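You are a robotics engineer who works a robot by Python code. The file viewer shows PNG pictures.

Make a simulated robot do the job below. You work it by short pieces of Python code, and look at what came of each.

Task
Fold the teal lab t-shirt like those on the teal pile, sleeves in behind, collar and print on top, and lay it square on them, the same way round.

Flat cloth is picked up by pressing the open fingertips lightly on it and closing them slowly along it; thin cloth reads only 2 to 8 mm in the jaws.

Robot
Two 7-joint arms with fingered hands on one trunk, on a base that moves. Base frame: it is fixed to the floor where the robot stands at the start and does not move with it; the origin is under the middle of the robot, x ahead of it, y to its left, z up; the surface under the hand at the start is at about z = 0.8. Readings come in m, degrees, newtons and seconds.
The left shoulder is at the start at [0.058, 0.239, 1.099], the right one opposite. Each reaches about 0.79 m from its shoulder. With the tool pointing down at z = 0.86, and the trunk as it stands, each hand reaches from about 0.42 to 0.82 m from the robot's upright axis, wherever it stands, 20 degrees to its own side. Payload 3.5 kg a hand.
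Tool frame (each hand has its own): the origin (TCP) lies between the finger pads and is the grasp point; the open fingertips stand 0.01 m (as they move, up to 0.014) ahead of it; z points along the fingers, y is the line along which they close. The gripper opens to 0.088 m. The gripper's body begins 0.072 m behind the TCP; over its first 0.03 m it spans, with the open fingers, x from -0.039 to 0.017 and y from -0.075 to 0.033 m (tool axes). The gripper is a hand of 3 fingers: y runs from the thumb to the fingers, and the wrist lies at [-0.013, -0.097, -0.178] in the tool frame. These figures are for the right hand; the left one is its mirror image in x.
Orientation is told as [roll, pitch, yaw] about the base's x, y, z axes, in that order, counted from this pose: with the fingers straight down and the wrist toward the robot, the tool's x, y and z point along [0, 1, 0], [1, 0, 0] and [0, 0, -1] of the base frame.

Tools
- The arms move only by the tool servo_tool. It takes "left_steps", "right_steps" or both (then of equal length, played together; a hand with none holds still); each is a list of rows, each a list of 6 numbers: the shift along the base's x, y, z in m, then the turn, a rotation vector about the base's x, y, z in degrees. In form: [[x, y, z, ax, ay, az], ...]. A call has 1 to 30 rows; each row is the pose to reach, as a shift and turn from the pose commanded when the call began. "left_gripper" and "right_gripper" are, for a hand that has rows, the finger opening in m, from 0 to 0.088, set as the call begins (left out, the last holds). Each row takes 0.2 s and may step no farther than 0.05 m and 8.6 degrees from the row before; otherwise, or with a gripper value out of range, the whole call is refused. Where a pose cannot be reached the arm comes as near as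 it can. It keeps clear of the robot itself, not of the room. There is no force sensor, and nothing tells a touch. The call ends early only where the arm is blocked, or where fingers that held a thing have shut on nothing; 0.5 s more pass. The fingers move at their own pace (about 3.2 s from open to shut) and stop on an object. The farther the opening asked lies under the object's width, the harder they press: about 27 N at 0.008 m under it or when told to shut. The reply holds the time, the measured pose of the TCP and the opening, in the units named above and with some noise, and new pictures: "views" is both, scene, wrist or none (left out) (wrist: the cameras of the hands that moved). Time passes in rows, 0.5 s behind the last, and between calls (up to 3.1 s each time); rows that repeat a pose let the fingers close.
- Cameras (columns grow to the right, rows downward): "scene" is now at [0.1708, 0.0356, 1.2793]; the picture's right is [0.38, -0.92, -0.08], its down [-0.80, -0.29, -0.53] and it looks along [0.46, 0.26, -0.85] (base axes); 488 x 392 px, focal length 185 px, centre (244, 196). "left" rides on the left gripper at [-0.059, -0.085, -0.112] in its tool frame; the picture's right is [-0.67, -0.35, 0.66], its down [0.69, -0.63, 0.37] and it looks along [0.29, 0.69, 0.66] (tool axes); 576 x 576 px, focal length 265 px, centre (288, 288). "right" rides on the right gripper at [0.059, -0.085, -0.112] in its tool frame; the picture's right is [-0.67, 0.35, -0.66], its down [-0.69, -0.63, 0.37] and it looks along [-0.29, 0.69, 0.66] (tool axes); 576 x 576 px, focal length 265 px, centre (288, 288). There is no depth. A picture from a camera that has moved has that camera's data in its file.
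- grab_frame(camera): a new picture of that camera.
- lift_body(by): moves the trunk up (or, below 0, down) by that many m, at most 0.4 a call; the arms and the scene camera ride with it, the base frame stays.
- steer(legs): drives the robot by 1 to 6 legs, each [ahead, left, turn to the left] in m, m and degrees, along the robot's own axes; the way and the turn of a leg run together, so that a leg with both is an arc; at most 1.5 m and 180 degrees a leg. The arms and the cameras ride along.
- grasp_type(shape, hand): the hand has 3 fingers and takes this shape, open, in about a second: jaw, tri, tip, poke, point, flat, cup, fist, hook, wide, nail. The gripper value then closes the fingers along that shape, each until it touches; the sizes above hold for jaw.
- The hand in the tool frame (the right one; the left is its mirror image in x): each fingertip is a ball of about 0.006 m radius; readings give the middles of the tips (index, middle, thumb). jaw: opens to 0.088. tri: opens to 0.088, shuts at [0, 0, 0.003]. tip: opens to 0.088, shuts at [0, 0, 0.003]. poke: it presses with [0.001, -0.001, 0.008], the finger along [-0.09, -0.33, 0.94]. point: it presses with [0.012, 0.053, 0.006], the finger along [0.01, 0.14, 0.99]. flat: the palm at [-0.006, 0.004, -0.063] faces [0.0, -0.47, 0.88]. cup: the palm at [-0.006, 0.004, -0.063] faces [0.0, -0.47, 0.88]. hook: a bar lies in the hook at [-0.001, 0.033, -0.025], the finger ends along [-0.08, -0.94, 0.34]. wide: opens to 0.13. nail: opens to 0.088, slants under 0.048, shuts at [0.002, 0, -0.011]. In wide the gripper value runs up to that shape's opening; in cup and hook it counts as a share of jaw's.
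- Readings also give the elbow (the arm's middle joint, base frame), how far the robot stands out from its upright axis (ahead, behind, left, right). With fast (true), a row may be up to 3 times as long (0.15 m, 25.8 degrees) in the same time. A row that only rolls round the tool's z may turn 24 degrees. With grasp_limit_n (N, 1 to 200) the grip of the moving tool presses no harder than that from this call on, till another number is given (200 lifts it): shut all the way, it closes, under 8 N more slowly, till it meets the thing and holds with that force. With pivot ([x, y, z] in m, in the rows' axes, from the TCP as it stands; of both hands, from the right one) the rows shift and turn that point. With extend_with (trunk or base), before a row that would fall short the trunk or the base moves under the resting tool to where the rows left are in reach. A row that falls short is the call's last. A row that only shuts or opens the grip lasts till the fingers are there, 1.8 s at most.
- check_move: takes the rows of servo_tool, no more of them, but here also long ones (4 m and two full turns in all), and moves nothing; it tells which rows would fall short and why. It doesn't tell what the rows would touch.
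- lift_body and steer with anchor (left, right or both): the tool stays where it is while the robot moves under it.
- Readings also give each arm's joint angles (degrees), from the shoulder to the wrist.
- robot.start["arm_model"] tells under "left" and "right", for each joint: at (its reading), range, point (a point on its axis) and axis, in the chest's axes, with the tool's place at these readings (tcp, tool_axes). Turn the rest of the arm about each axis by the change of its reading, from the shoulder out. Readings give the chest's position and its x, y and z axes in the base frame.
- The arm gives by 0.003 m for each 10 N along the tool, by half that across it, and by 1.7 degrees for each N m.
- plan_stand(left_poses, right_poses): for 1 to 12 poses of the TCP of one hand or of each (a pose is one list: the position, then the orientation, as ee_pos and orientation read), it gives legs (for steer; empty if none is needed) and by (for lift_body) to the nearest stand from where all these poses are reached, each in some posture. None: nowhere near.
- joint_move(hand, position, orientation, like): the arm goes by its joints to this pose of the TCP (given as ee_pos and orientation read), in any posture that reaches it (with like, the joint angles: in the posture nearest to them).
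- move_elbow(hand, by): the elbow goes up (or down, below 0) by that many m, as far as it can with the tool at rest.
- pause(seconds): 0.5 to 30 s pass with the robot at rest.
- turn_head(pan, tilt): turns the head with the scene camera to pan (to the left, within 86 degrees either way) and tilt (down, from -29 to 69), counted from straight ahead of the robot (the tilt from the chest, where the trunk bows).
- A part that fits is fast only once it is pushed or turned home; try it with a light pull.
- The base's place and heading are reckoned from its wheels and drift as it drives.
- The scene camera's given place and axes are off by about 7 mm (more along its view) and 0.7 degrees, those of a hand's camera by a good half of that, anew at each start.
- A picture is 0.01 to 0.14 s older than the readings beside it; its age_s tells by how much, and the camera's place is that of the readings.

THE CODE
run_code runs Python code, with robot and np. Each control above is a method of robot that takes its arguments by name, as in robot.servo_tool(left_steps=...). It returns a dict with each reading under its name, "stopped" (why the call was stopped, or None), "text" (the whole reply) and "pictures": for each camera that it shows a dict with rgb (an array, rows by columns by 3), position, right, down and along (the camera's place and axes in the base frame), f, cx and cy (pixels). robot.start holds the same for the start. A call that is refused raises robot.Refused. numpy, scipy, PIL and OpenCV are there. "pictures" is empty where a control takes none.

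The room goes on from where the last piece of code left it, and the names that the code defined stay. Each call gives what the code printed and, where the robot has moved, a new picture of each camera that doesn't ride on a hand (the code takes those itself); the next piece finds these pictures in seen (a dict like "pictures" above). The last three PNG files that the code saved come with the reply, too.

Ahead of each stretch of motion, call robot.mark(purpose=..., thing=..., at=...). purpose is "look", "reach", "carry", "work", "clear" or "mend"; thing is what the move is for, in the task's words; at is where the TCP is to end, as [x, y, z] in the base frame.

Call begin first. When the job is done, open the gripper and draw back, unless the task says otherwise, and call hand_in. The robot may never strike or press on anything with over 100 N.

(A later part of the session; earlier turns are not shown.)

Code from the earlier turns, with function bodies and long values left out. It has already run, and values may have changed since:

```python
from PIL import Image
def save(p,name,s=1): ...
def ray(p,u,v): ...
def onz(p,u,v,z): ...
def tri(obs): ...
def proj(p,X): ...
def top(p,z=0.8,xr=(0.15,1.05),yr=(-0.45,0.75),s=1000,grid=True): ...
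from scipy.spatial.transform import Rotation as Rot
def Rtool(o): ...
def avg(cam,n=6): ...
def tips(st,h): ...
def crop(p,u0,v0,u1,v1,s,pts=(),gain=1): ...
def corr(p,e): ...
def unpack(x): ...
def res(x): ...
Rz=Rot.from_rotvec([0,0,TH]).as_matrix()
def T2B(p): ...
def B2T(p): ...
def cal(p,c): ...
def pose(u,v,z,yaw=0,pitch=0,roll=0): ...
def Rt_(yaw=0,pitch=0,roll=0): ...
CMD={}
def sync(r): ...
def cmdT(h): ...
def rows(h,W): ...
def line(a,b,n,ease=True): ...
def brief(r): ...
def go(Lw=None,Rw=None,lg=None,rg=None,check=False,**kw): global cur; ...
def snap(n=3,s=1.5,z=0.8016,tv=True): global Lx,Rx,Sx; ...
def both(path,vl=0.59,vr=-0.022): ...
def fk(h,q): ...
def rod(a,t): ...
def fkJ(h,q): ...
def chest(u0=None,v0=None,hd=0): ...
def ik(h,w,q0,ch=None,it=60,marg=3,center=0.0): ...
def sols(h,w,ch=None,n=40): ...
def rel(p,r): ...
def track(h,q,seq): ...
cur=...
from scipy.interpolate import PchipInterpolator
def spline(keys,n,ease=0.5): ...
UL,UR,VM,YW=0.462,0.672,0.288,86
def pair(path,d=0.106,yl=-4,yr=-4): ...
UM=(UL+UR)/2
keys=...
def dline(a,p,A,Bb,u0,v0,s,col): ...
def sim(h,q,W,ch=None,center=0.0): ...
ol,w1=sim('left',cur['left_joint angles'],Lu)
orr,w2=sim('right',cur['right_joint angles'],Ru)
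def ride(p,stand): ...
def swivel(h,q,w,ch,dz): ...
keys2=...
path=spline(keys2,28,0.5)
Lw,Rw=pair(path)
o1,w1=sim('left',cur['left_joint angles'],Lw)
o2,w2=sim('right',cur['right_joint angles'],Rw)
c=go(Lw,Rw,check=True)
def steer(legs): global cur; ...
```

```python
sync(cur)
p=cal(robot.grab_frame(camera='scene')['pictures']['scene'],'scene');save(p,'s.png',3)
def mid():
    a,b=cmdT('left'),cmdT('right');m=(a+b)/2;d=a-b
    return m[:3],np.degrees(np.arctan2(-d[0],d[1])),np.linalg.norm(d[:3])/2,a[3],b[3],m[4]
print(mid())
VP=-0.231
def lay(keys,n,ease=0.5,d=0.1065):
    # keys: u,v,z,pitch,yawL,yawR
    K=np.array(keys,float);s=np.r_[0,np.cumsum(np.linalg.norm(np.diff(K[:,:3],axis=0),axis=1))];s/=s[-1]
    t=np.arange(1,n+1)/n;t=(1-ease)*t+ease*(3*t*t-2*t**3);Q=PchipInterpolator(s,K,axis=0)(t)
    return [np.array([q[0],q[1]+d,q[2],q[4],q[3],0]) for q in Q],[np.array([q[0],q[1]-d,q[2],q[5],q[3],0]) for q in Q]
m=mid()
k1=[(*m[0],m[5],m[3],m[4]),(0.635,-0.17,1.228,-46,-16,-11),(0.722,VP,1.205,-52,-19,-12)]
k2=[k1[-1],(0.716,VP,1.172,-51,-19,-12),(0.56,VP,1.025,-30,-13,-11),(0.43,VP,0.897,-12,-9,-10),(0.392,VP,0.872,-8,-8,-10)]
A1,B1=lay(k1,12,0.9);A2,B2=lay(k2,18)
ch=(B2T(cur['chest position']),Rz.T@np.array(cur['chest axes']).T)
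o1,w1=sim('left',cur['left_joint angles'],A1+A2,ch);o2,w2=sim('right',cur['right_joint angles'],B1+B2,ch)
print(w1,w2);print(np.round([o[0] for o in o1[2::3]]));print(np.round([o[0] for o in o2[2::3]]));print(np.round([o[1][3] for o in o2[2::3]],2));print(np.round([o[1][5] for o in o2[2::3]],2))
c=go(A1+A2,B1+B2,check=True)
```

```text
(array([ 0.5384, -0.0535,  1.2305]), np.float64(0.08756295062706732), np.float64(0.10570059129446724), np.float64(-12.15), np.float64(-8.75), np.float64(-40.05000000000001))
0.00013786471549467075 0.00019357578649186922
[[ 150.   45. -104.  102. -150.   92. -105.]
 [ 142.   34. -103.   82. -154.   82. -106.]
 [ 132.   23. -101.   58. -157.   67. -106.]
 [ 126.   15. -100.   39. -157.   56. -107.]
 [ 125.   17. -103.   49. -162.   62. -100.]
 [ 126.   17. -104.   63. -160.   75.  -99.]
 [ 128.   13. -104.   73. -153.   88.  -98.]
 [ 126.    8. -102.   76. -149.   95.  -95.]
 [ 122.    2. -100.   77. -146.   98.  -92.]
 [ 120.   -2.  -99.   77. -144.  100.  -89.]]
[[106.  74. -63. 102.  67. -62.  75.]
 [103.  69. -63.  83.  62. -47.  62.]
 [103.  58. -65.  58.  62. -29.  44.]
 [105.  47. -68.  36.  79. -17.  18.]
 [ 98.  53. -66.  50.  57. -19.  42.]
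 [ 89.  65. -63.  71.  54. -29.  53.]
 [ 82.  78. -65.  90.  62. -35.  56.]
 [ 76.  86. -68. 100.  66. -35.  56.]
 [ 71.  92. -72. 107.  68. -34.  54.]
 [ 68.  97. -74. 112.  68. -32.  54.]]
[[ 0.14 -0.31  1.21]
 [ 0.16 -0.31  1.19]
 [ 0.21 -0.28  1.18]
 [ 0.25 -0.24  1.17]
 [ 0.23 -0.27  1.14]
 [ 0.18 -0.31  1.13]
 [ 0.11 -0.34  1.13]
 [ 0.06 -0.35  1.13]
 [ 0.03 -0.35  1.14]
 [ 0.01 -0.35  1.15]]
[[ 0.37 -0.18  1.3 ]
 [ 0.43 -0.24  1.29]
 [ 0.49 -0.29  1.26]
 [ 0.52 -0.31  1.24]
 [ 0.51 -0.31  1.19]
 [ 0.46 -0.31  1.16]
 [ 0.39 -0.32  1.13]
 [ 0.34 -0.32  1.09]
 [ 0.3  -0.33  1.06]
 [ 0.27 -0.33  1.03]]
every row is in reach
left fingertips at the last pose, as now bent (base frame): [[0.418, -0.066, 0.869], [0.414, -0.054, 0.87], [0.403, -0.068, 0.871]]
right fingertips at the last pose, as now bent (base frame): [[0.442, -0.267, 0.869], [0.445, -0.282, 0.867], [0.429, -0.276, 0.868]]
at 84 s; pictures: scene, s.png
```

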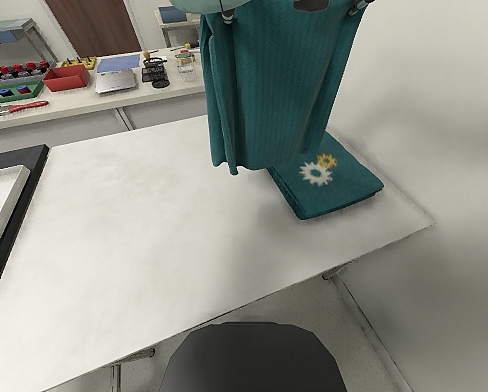

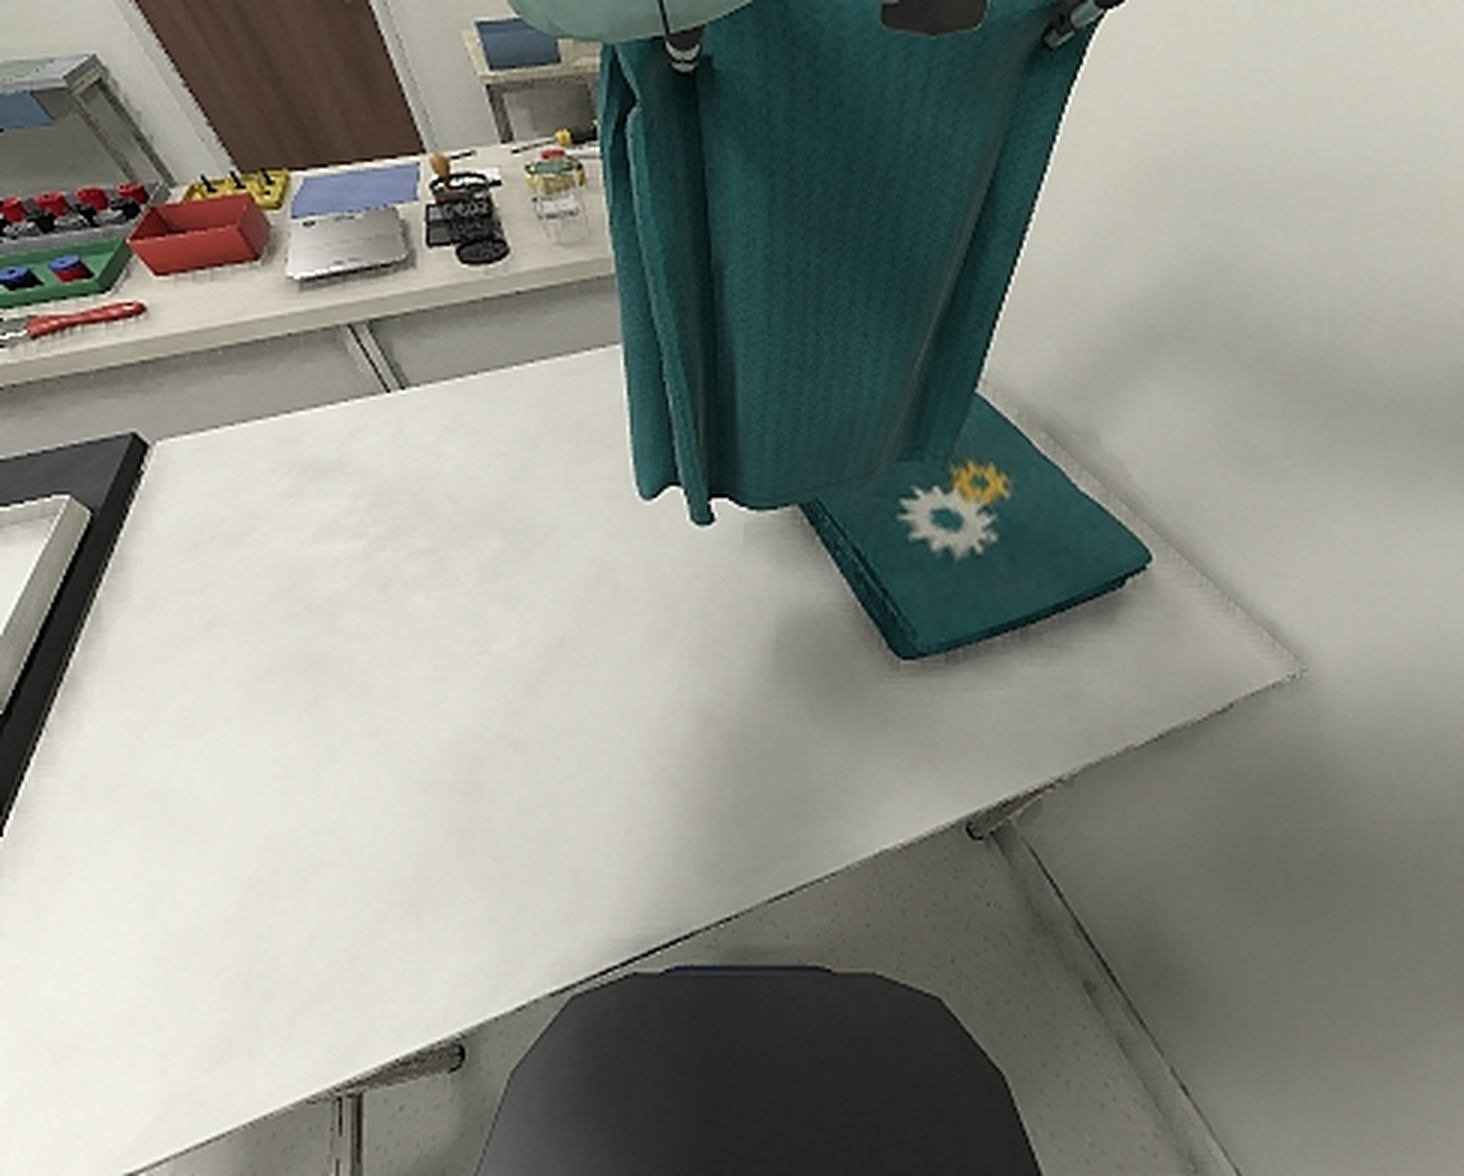

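```python
for u,v in [(703,522),(760,510),(860,482),(945,462),(645,497)]:
    o,d=ray(p,u/3,v/3);print((u,v),[np.round(o+d*(z-o[2])/d[2],3) for z in (0.91,0.92,0.93)])
k1=[(*m[0],m[5],m[3],m[4]),(0.635,-0.17,1.228,-44,-15,-11),(0.72,VP,1.205,-47,-17,-12)]
k2=[k1[-1],(0.714,VP,1.172,-45,-17,-12),(0.56,VP,1.025,-27,-12,-11),(0.43,VP,0.897,-12,-9,-10),(0.392,VP,0.872,-8,-8,-10)]
A1,B1=lay(k1,13,0.9);A2,B2=lay(k2,18)
o1,w1=sim('left',cur['left_joint angles'],A1+A2,ch);o2,w2=sim('right',cur['right_joint angles'],B1+B2,ch)
print(w1,w2,np.round(o1[12][0]),np.round(o2[12][0]),min(o[0][4] for o in o1))
c=go(A1+A2[1::2],B1+B2[1::2],check=True)
if 'every row is in reach' in c['text']:
    r=go(A1,B1)
    robot.grab_frame(camera='scene')
    snap(n=1,tv=False)
```

```text
(703, 522) [array([0.539, 0.054, 0.91 ]), array([0.53 , 0.056, 0.92 ]), array([0.521, 0.059, 0.93 ])]
(760, 510) [array([ 0.535, -0.001,  0.91 ]), array([0.526, 0.003, 0.92 ]), array([0.517, 0.007, 0.93 ])]
(860, 482) [array([ 0.536, -0.107,  0.91 ]), array([ 0.527, -0.1  ,  0.92 ]), array([ 0.518, -0.093,  0.93 ])]
(945, 462) [array([ 0.531, -0.2  ,  0.91 ]), array([ 0.523, -0.191,  0.92 ]), array([ 0.514, -0.182,  0.93 ])]
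(645, 497) [array([0.591, 0.096, 0.91 ]), array([0.58 , 0.098, 0.92 ]), array([0.569, 0.099, 0.93 ])]
0.00011826776107989588 0.0001982169083396039 [ 127.   11.  -97.   31. -148.   57. -117.] [106.  45. -62.  30.  88. -27.   8.] -151.87095620042842
every row is in reach
left fingertips at the last pose, as now bent (base frame): [[0.418, -0.066, 0.869], [0.414, -0.054, 0.87], [0.403, -0.068, 0.871]]
right fingertips at the last pose, as now bent (base frame): [[0.442, -0.267, 0.869], [0.445, -0.282, 0.867], [0.429, -0.276, 0.868]]
["left joints allow a turn about the tool's z of: [40.0, 0.0]", "right joints allow a turn about the tool's z of: [0.0, 0.0]"]
t 87.6 stopped None
left T [ 0.7191 -0.1264  1.2044] ypr [-17.2 -47.1   0.2] cmd [ 0.72   -0.1245  1.205 ] gap 0.005 elb [0.3873 0.1943 1.227 ] 
   q [129.3, 11.1, -104.9, 33.0, -142.4, 56.1, -113.6] tips [[-0.0043, 0.0116, 0.004], [0.008, 0.0074, 0.0032], [-0.0063, -0.0035, -0.0001]]
right T [ 0.7225 -0.3407  1.2042] ypr [-12.2 -46.8   0. ] cmd [ 0.72   -0.3375  1.205 ] gap 0.0 elb [ 0.2601 -0.2257  1.177 ] 
   q [105.7, 44.7, -59.8, 30.6, 86.2, -27.5, 8.6] tips [[0.0057, 0.0011, 0.0029], [-0.0082, 0.0035, 0.0052], [-0.0039, -0.012, 0.0023]]
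chest [0.0494 0.188  1.0992] [-0.178, 0.276]
at 89 s; pictures: scene, s.png, w.png
```

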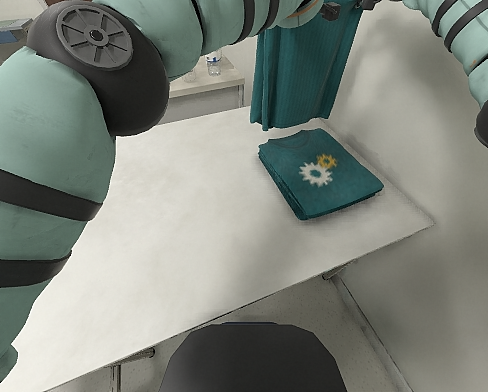

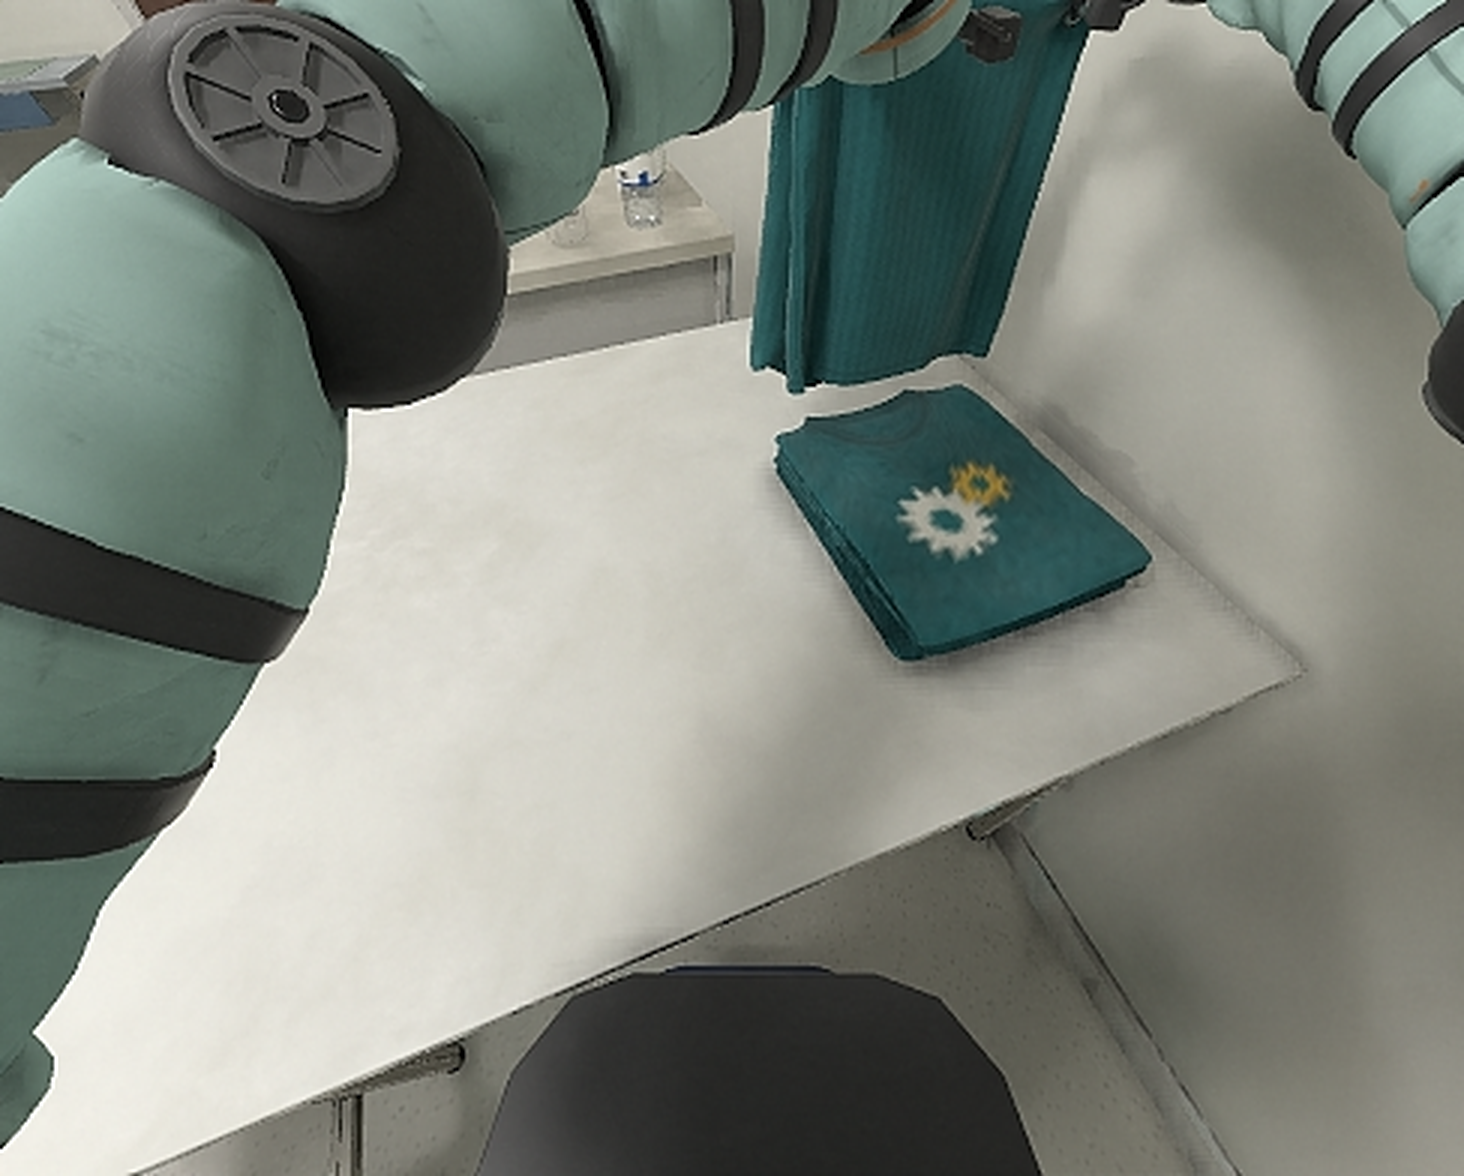

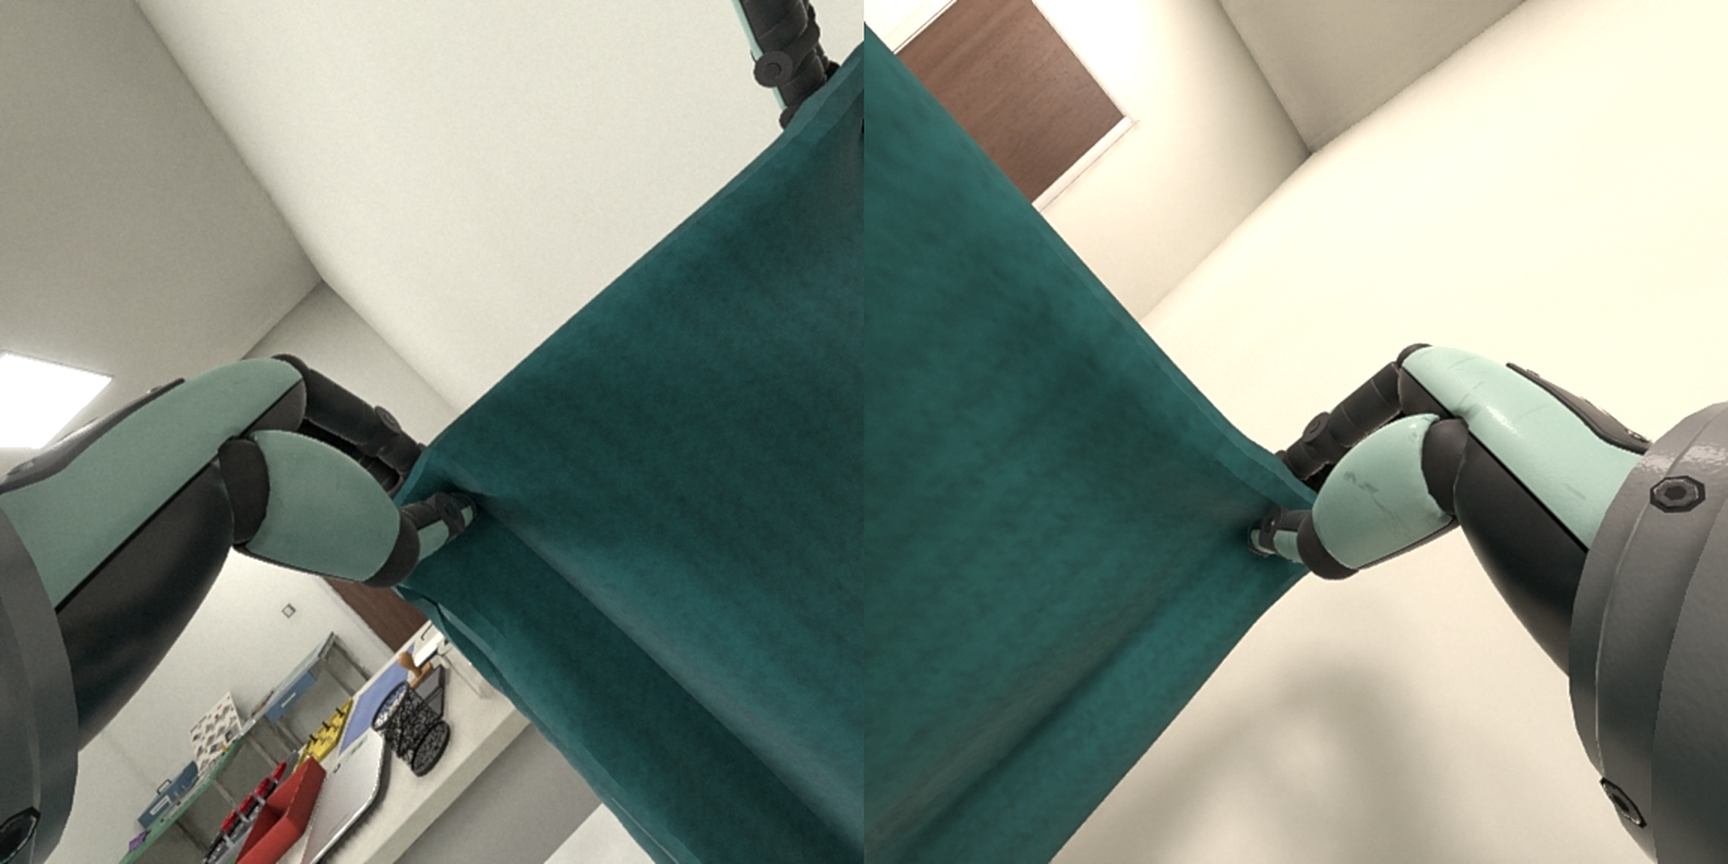

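```python
VP=-0.229
k2=[(0.72,-0.231,1.205,-47,-17,-12),(0.713,-0.230,1.172,-45,-17,-12),(0.56,VP,1.025,-27,-12,-11),(0.44,VP,0.908,-13,-9,-10),(0.403,VP,0.879,-9,-8,-10)]
A2,B2=lay(k2,22)
r=go(A2,B2)
snap(n=1,tv=False)
Image.fromarray(top(Sx,0.862,(0.25,0.85),(-0.5,0.05),1600)).save('t1.png')
```

```text
["left joints allow a turn about the tool's z of: [90.0, 0.0]", "right joints allow a turn about the tool's z of: [90.0, 0.0]"]
t 93.4 stopped None
left T [ 0.4008 -0.1222  0.8794] ypr [-8.  -9.  -0.1] cmd [ 0.403  -0.1225  0.879 ] gap 0.0029 elb [0.3797 0.1601 1.142 ] 
   q [115.6, 0.0, -93.7, 78.3, -154.1, 107.6, -94.9] tips [[-0.0043, 0.01, 0.003], [0.0111, 0.0056, 0.0029], [-0.0049, -0.0058, 0.0007]]
right T [ 0.4035 -0.3368  0.8805] ypr [-9.9 -8.8  0.1] cmd [ 0.403  -0.3355  0.879 ] gap 0.0 elb [ 0.0108 -0.3503  1.149 ] 
   q [70.7, 96.4, -75.5, 111.2, 68.9, -32.9, 53.6] tips [[0.0056, -0.0004, 0.003], [-0.009, 0.003, 0.0041], [-0.0041, -0.0133, 0.004]]
chest [0.048  0.1881 1.0983] [-0.178, 0.276]
at 94 s; pictures: scene, s.png, w.png, t1.png
```

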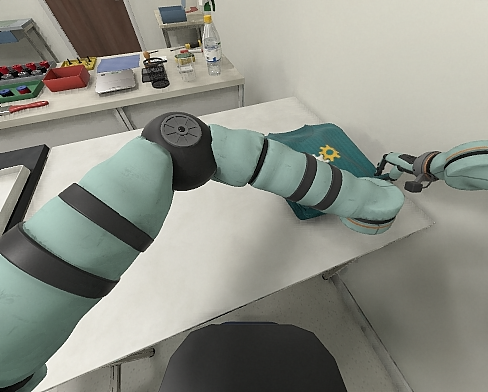

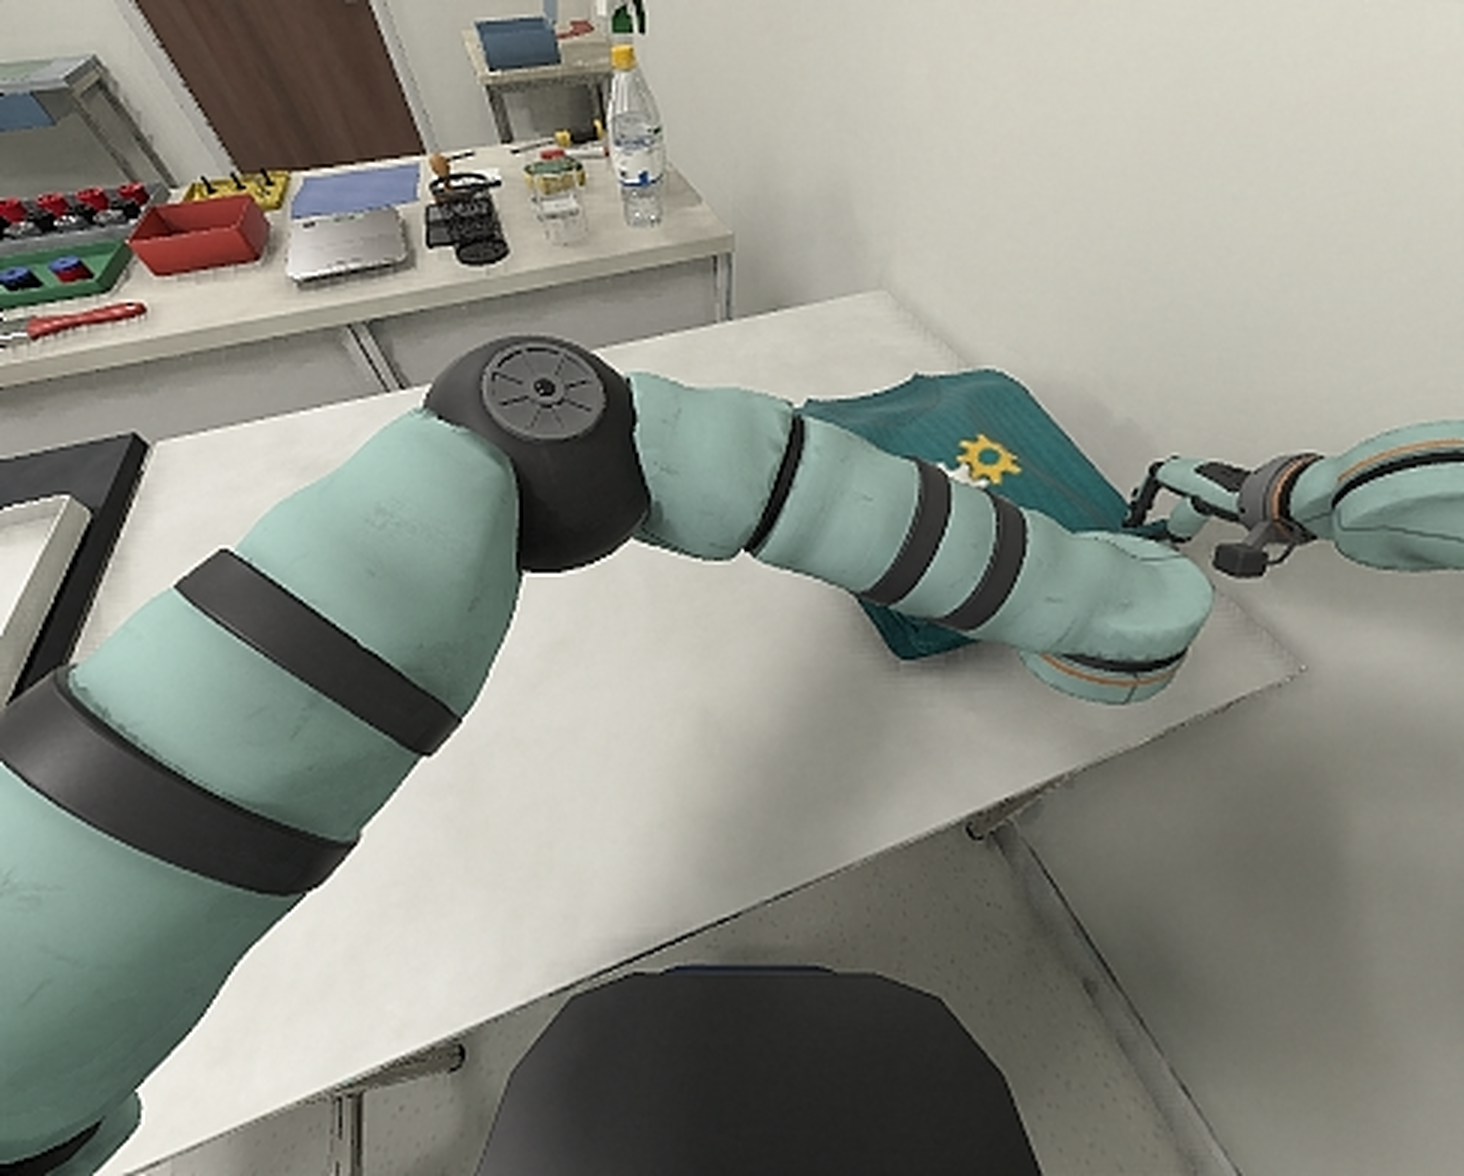

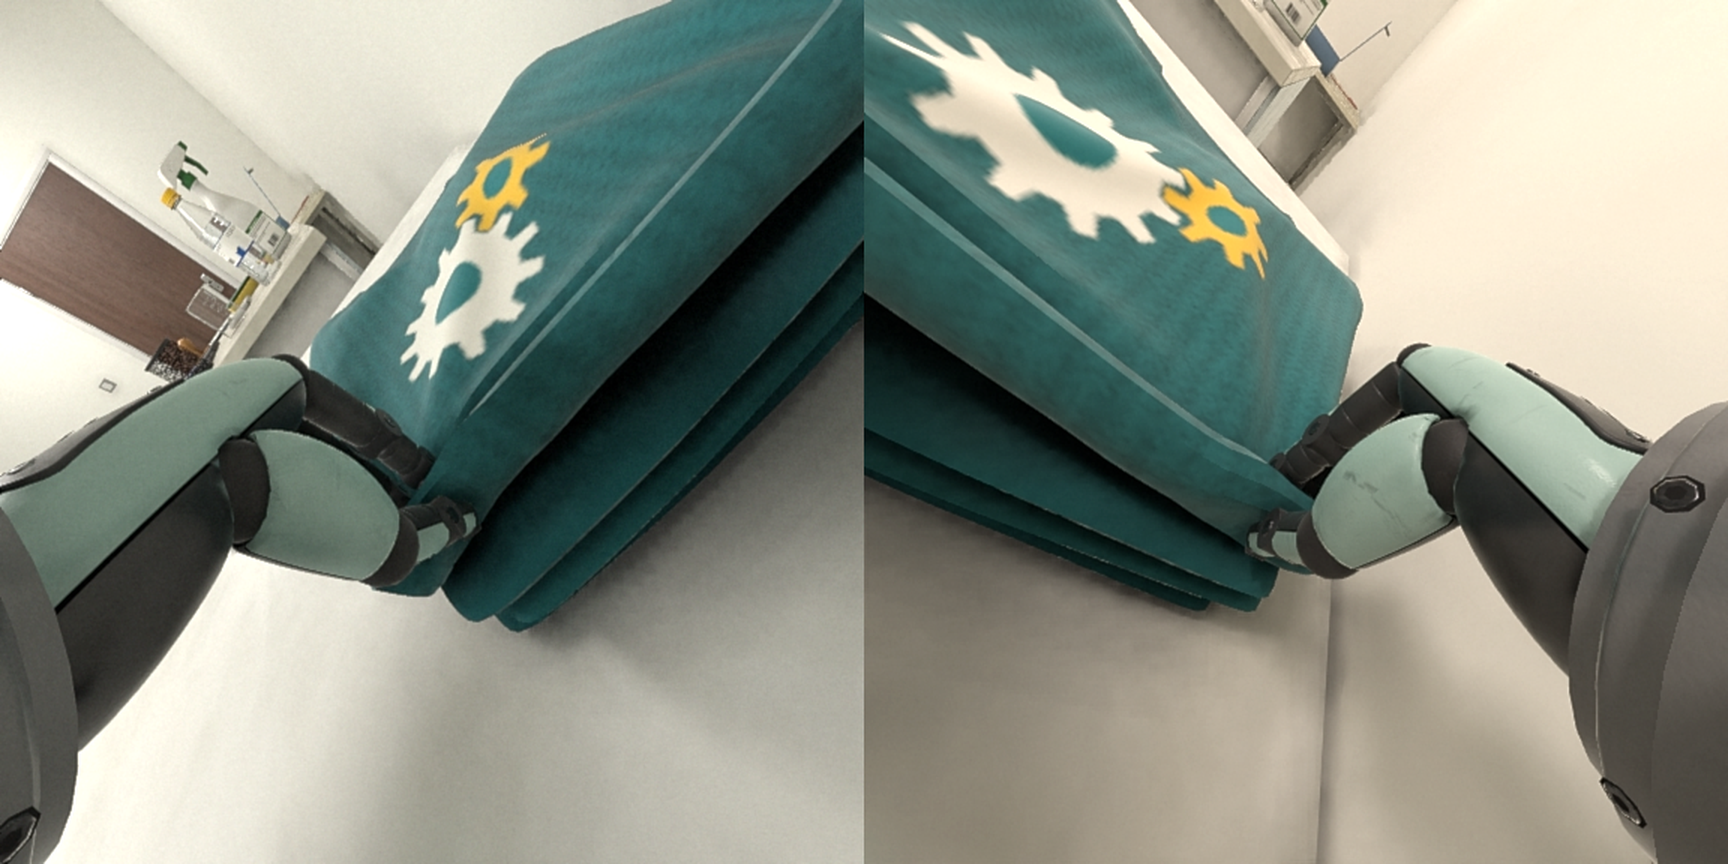

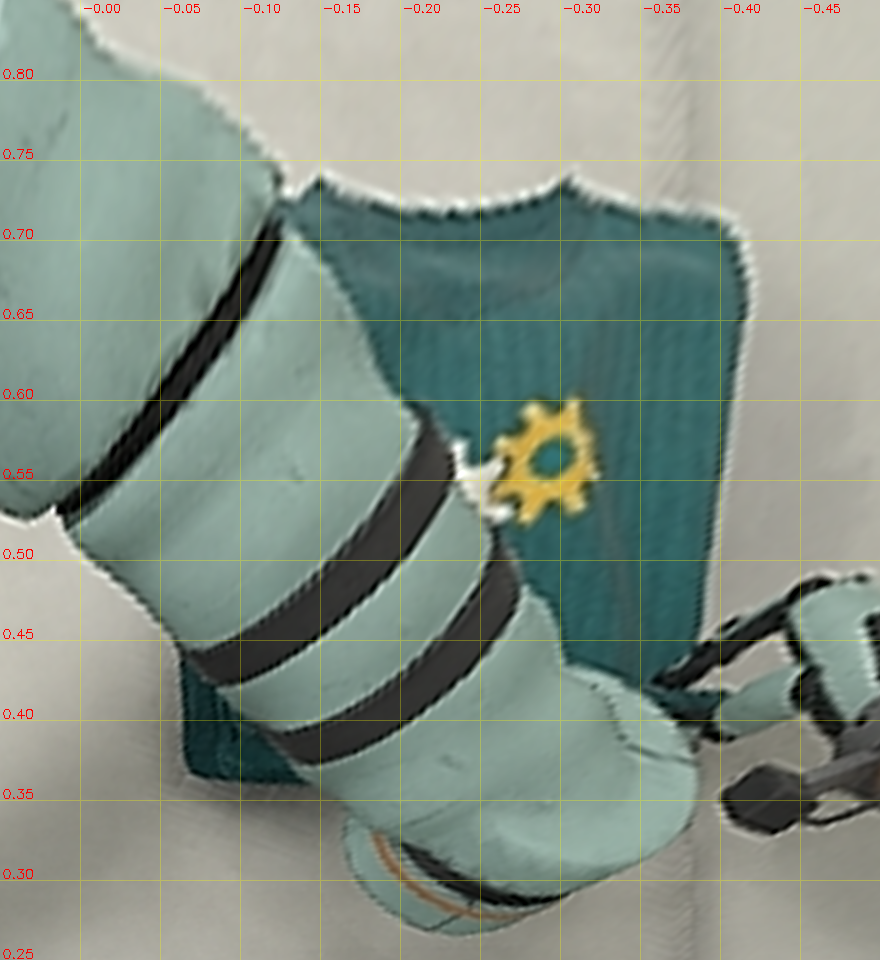

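```python
print('ygear',tri([(Sx,987/3,457/3),(Lx,497/1.5,178/1.5),(Rx,(1227-864)/1.5,218/1.5)]))
print('gear',tri([(Lx,457/1.5,292/1.5),(Rx,(1068-864)/1.5,135/1.5)]))
print('shR',tri([(Sx,1000/3,372/3),(Lx,528/1.5,64/1.5),(Rx,(1358-864)/1.5,290/1.5)]))
print('neckR',tri([(Sx,916/3,375/3),(Rx,(1285-864)/1.5,205/1.5)]))
print('neckL',tri([(Sx,806/3,399/3),(Rx,(1163-864)/1.5,68/1.5)]))
Image.fromarray(np.hstack([top(Lx,0.87,(0.3,0.8),(-0.45,-0.03),1700),top(Rx,0.87,(0.3,0.8),(-0.45,-0.03),1700)])).save('t2.png')
Image.fromarray(np.hstack([crop(Lx,180,0,576,440,2,gain=1.6),crop(Rx,0,0,396,440,2,gain=1.6)])).save('w.png')
```

```text
ygear (array([ 0.5389, -0.2629,  0.8914]), [np.float64(0.00011894407283872547), np.float64(0.00042006959181103634), np.float64(0.0005056830687177429)])
gear (array([ 0.5056, -0.1974,  0.8812]), [np.float64(0.0006530975211512792), np.float64(0.0006530975211514152)])
shR (array([ 0.679 , -0.3873,  0.8799]), [np.float64(0.0019496270095928961), np.float64(0.004019686365194246), np.float64(0.0021798485606433554)])
neckR (array([ 0.723 , -0.2922,  0.8707]), [np.float64(0.0011663152442735359), np.float64(0.001166315244273612)])
neckL (array([ 0.7455, -0.1503,  0.8605]), [np.float64(0.0026291885039476893), np.float64(0.0026291885039477015)])
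at 94 s; pictures: t2.png, w.png
```

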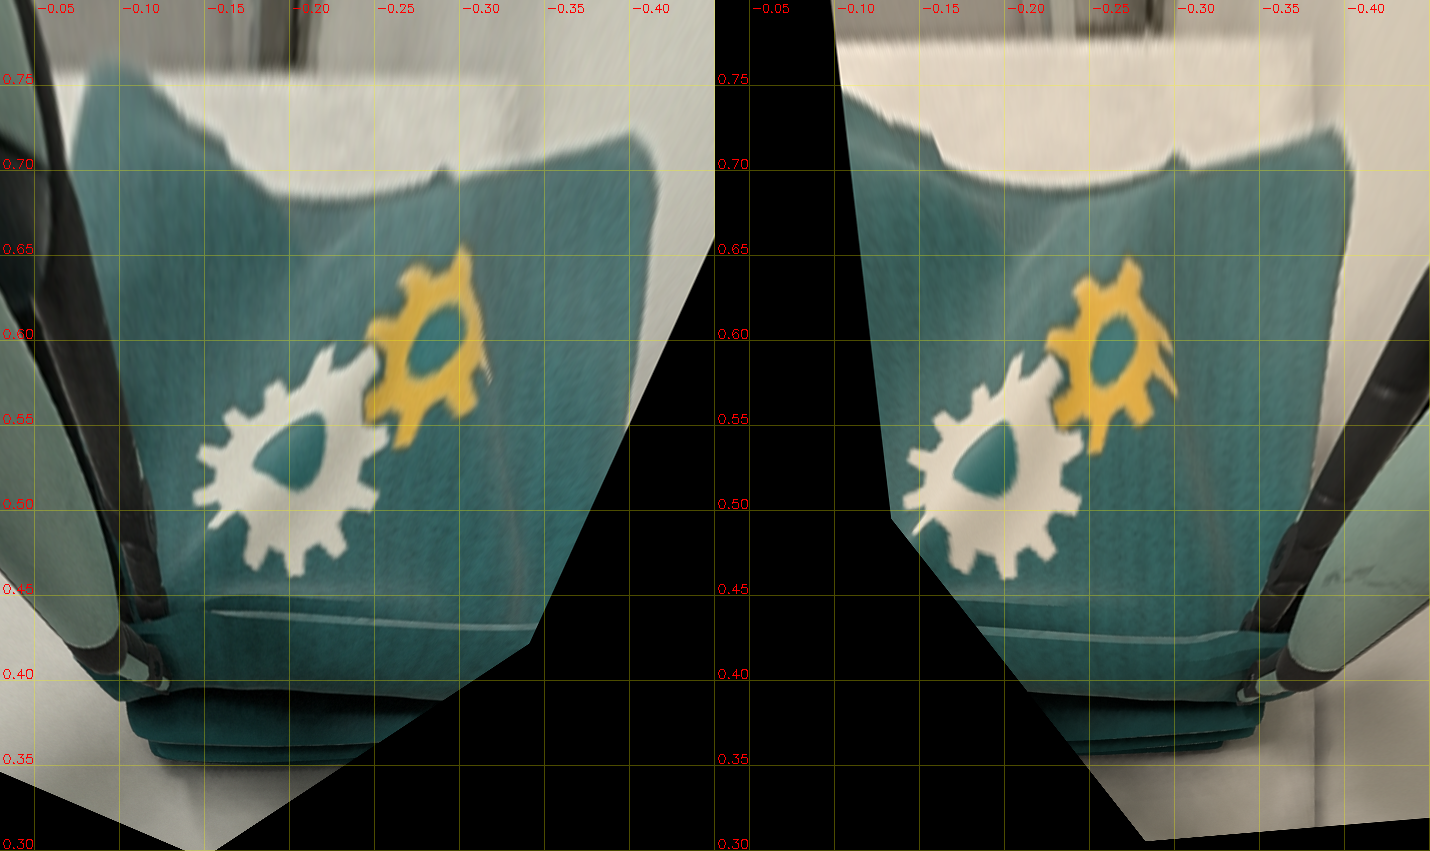

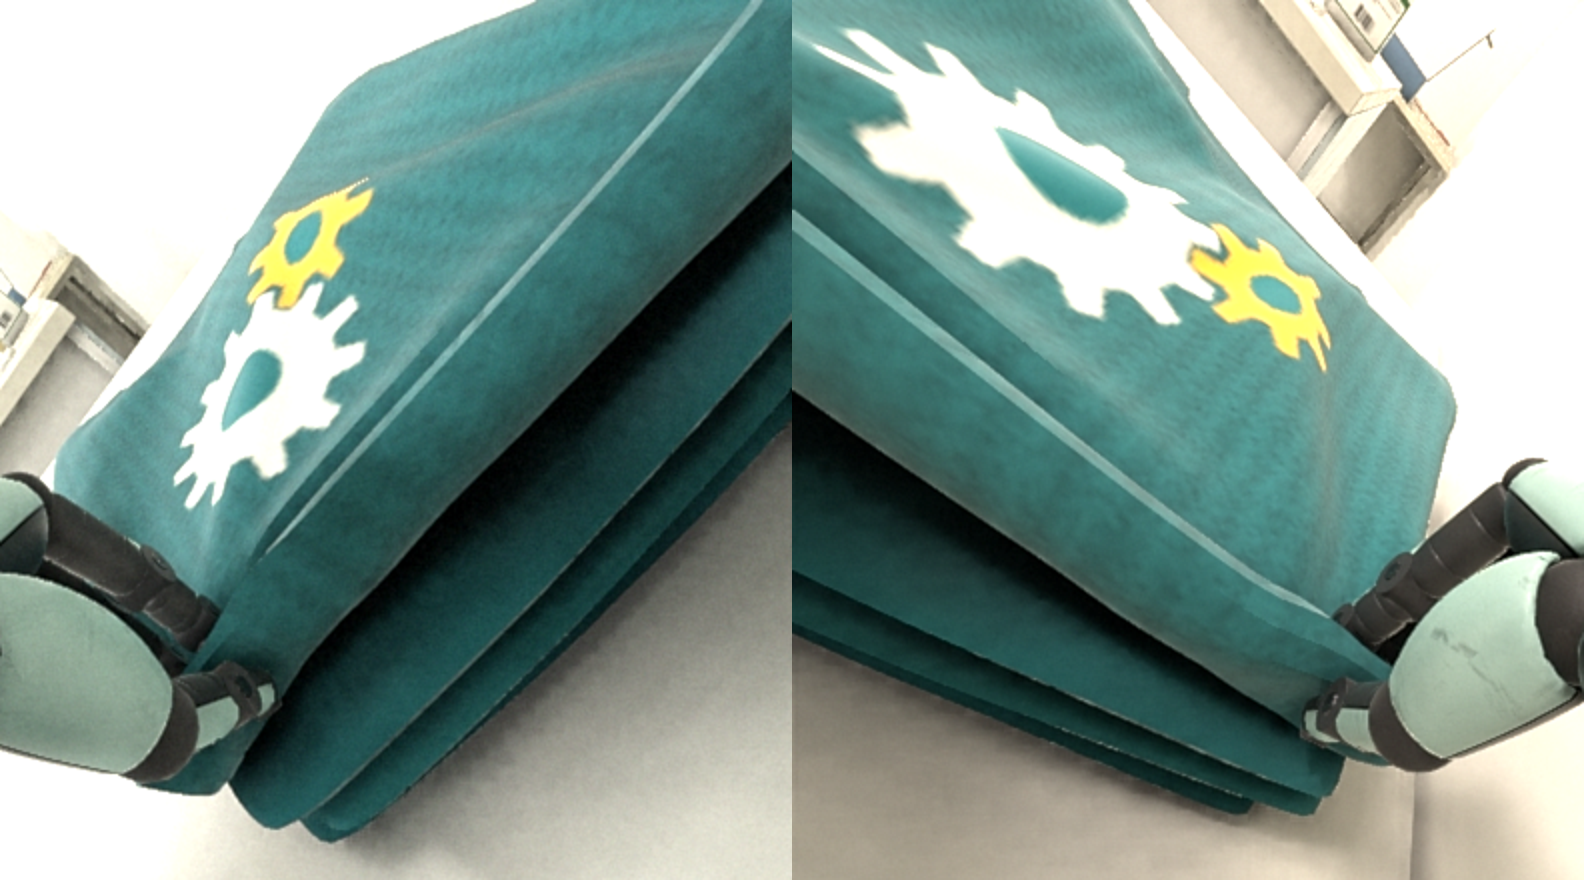

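```python
pp=[(0.400,0.876,-9),(0.397,0.874,-9),(0.394,0.873,-9),(0.391,0.873,-9),(0.388,0.873,-9),(0.385,0.874,-9),(0.382,0.875,-9),(0.379,0.877,-9),(0.376,0.881,-8),(0.374,0.889,-8),(0.374,0.903,-7),(0.377,0.922,-6)]
A3=[np.array([u,VP+0.1065,z,-8,p_,0]) for u,z,p_ in pp];B3=[np.array([u,VP-0.1065,z,-10,p_,0]) for u,z,p_ in pp]
A4=spline([A3[-1],(0.39,-0.09,0.965,-10,-4),(0.44,0.06,0.99,-20,0),(0.48,0.2,0.99,-25,0)],11,0.4)
B4=spline([B3[-1],(0.385,-0.332,0.96,-10,-4),(0.39,-0.325,1.0,-10,-4)],11,0.4)
ch=(B2T(cur['chest position']),Rz.T@np.array(cur['chest axes']).T)
o2,w2=sim('right',cur['right_joint angles'],B3+B4,ch);o1,w1=sim('left',cur['left_joint angles'],A3+A4,ch)
print(w1,w2,min(o[1][3][1] for o in o2),np.round(o1[-1][0]),np.round(o2[-1][0]))
c=go(A3+A4,B3+B4,check=True)
if 'every row is in reach' in c['text'] and min(o[1][3][1] for o in o2)>-0.375:
    robot.mark(purpose='clear',thing='teal lab t-shirt',at=[float(a) for a in T2B(A4[-1][:3])])
    r=go(A3+A4,B3+B4,lg=0.06,rg=0.06)
    snap(n=1,tv=False)
    Image.fromarray(top(Sx,0.875,(0.25,0.85),(-0.5,0.05),1600)).save('t1.png')
```

```text
9.803420775482997e-05 0.0001889072071006463 -0.3547003974433981 [ 106.   79.  -79.  140. -138.   90. -122.] [ 85. 102. -70. 112. 101. -57.  44.]
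every row is in reach
left fingertips at the last pose, as now bent (base frame): [[0.449, 0.266, 0.986], [0.449, 0.283, 0.988], [0.434, 0.268, 0.988]]
right fingertips at the last pose, as now bent (base frame): [[0.437, -0.255, 0.997], [0.44, -0.269, 0.996], [0.424, -0.264, 0.996]]
["left joints allow a turn about the tool's z of: [40.0, -330.0]", "right joints allow a turn about the tool's z of: [90.0, -90.0]"]
t 99.5 stopped None
left T [0.4793 0.1972 0.9892] ypr [-25.   -0.2   0.1] cmd [0.48 0.2  0.99] gap 0.059 elb [0.4283 0.5331 1.216 ] 
   q [111.8, 78.7, -84.5, 139.9, -137.0, 87.7, -118.6] tips [[-0.0054, 0.0358, 0.0029], [0.0101, 0.0368, 0.003], [-0.0001, -0.0364, 0.0019]]
right T [ 0.3898 -0.327   0.9991] ypr [-9.8 -4.   0.1] cmd [ 0.39  -0.325  1.   ] gap 0.0594 elb [-0.0089 -0.341   1.184 ] 
   q [83.2, 102.5, -67.8, 112.1, 102.4, -56.1, 42.0] tips [[0.0055, 0.0359, 0.0028], [-0.0092, 0.036, 0.0032], [-0.0003, -0.0381, 0.0025]]
chest [0.048  0.1889 1.0984] [-0.178, 0.276]
at 99 s; pictures: scene, s.png, w.png, t1.png
```

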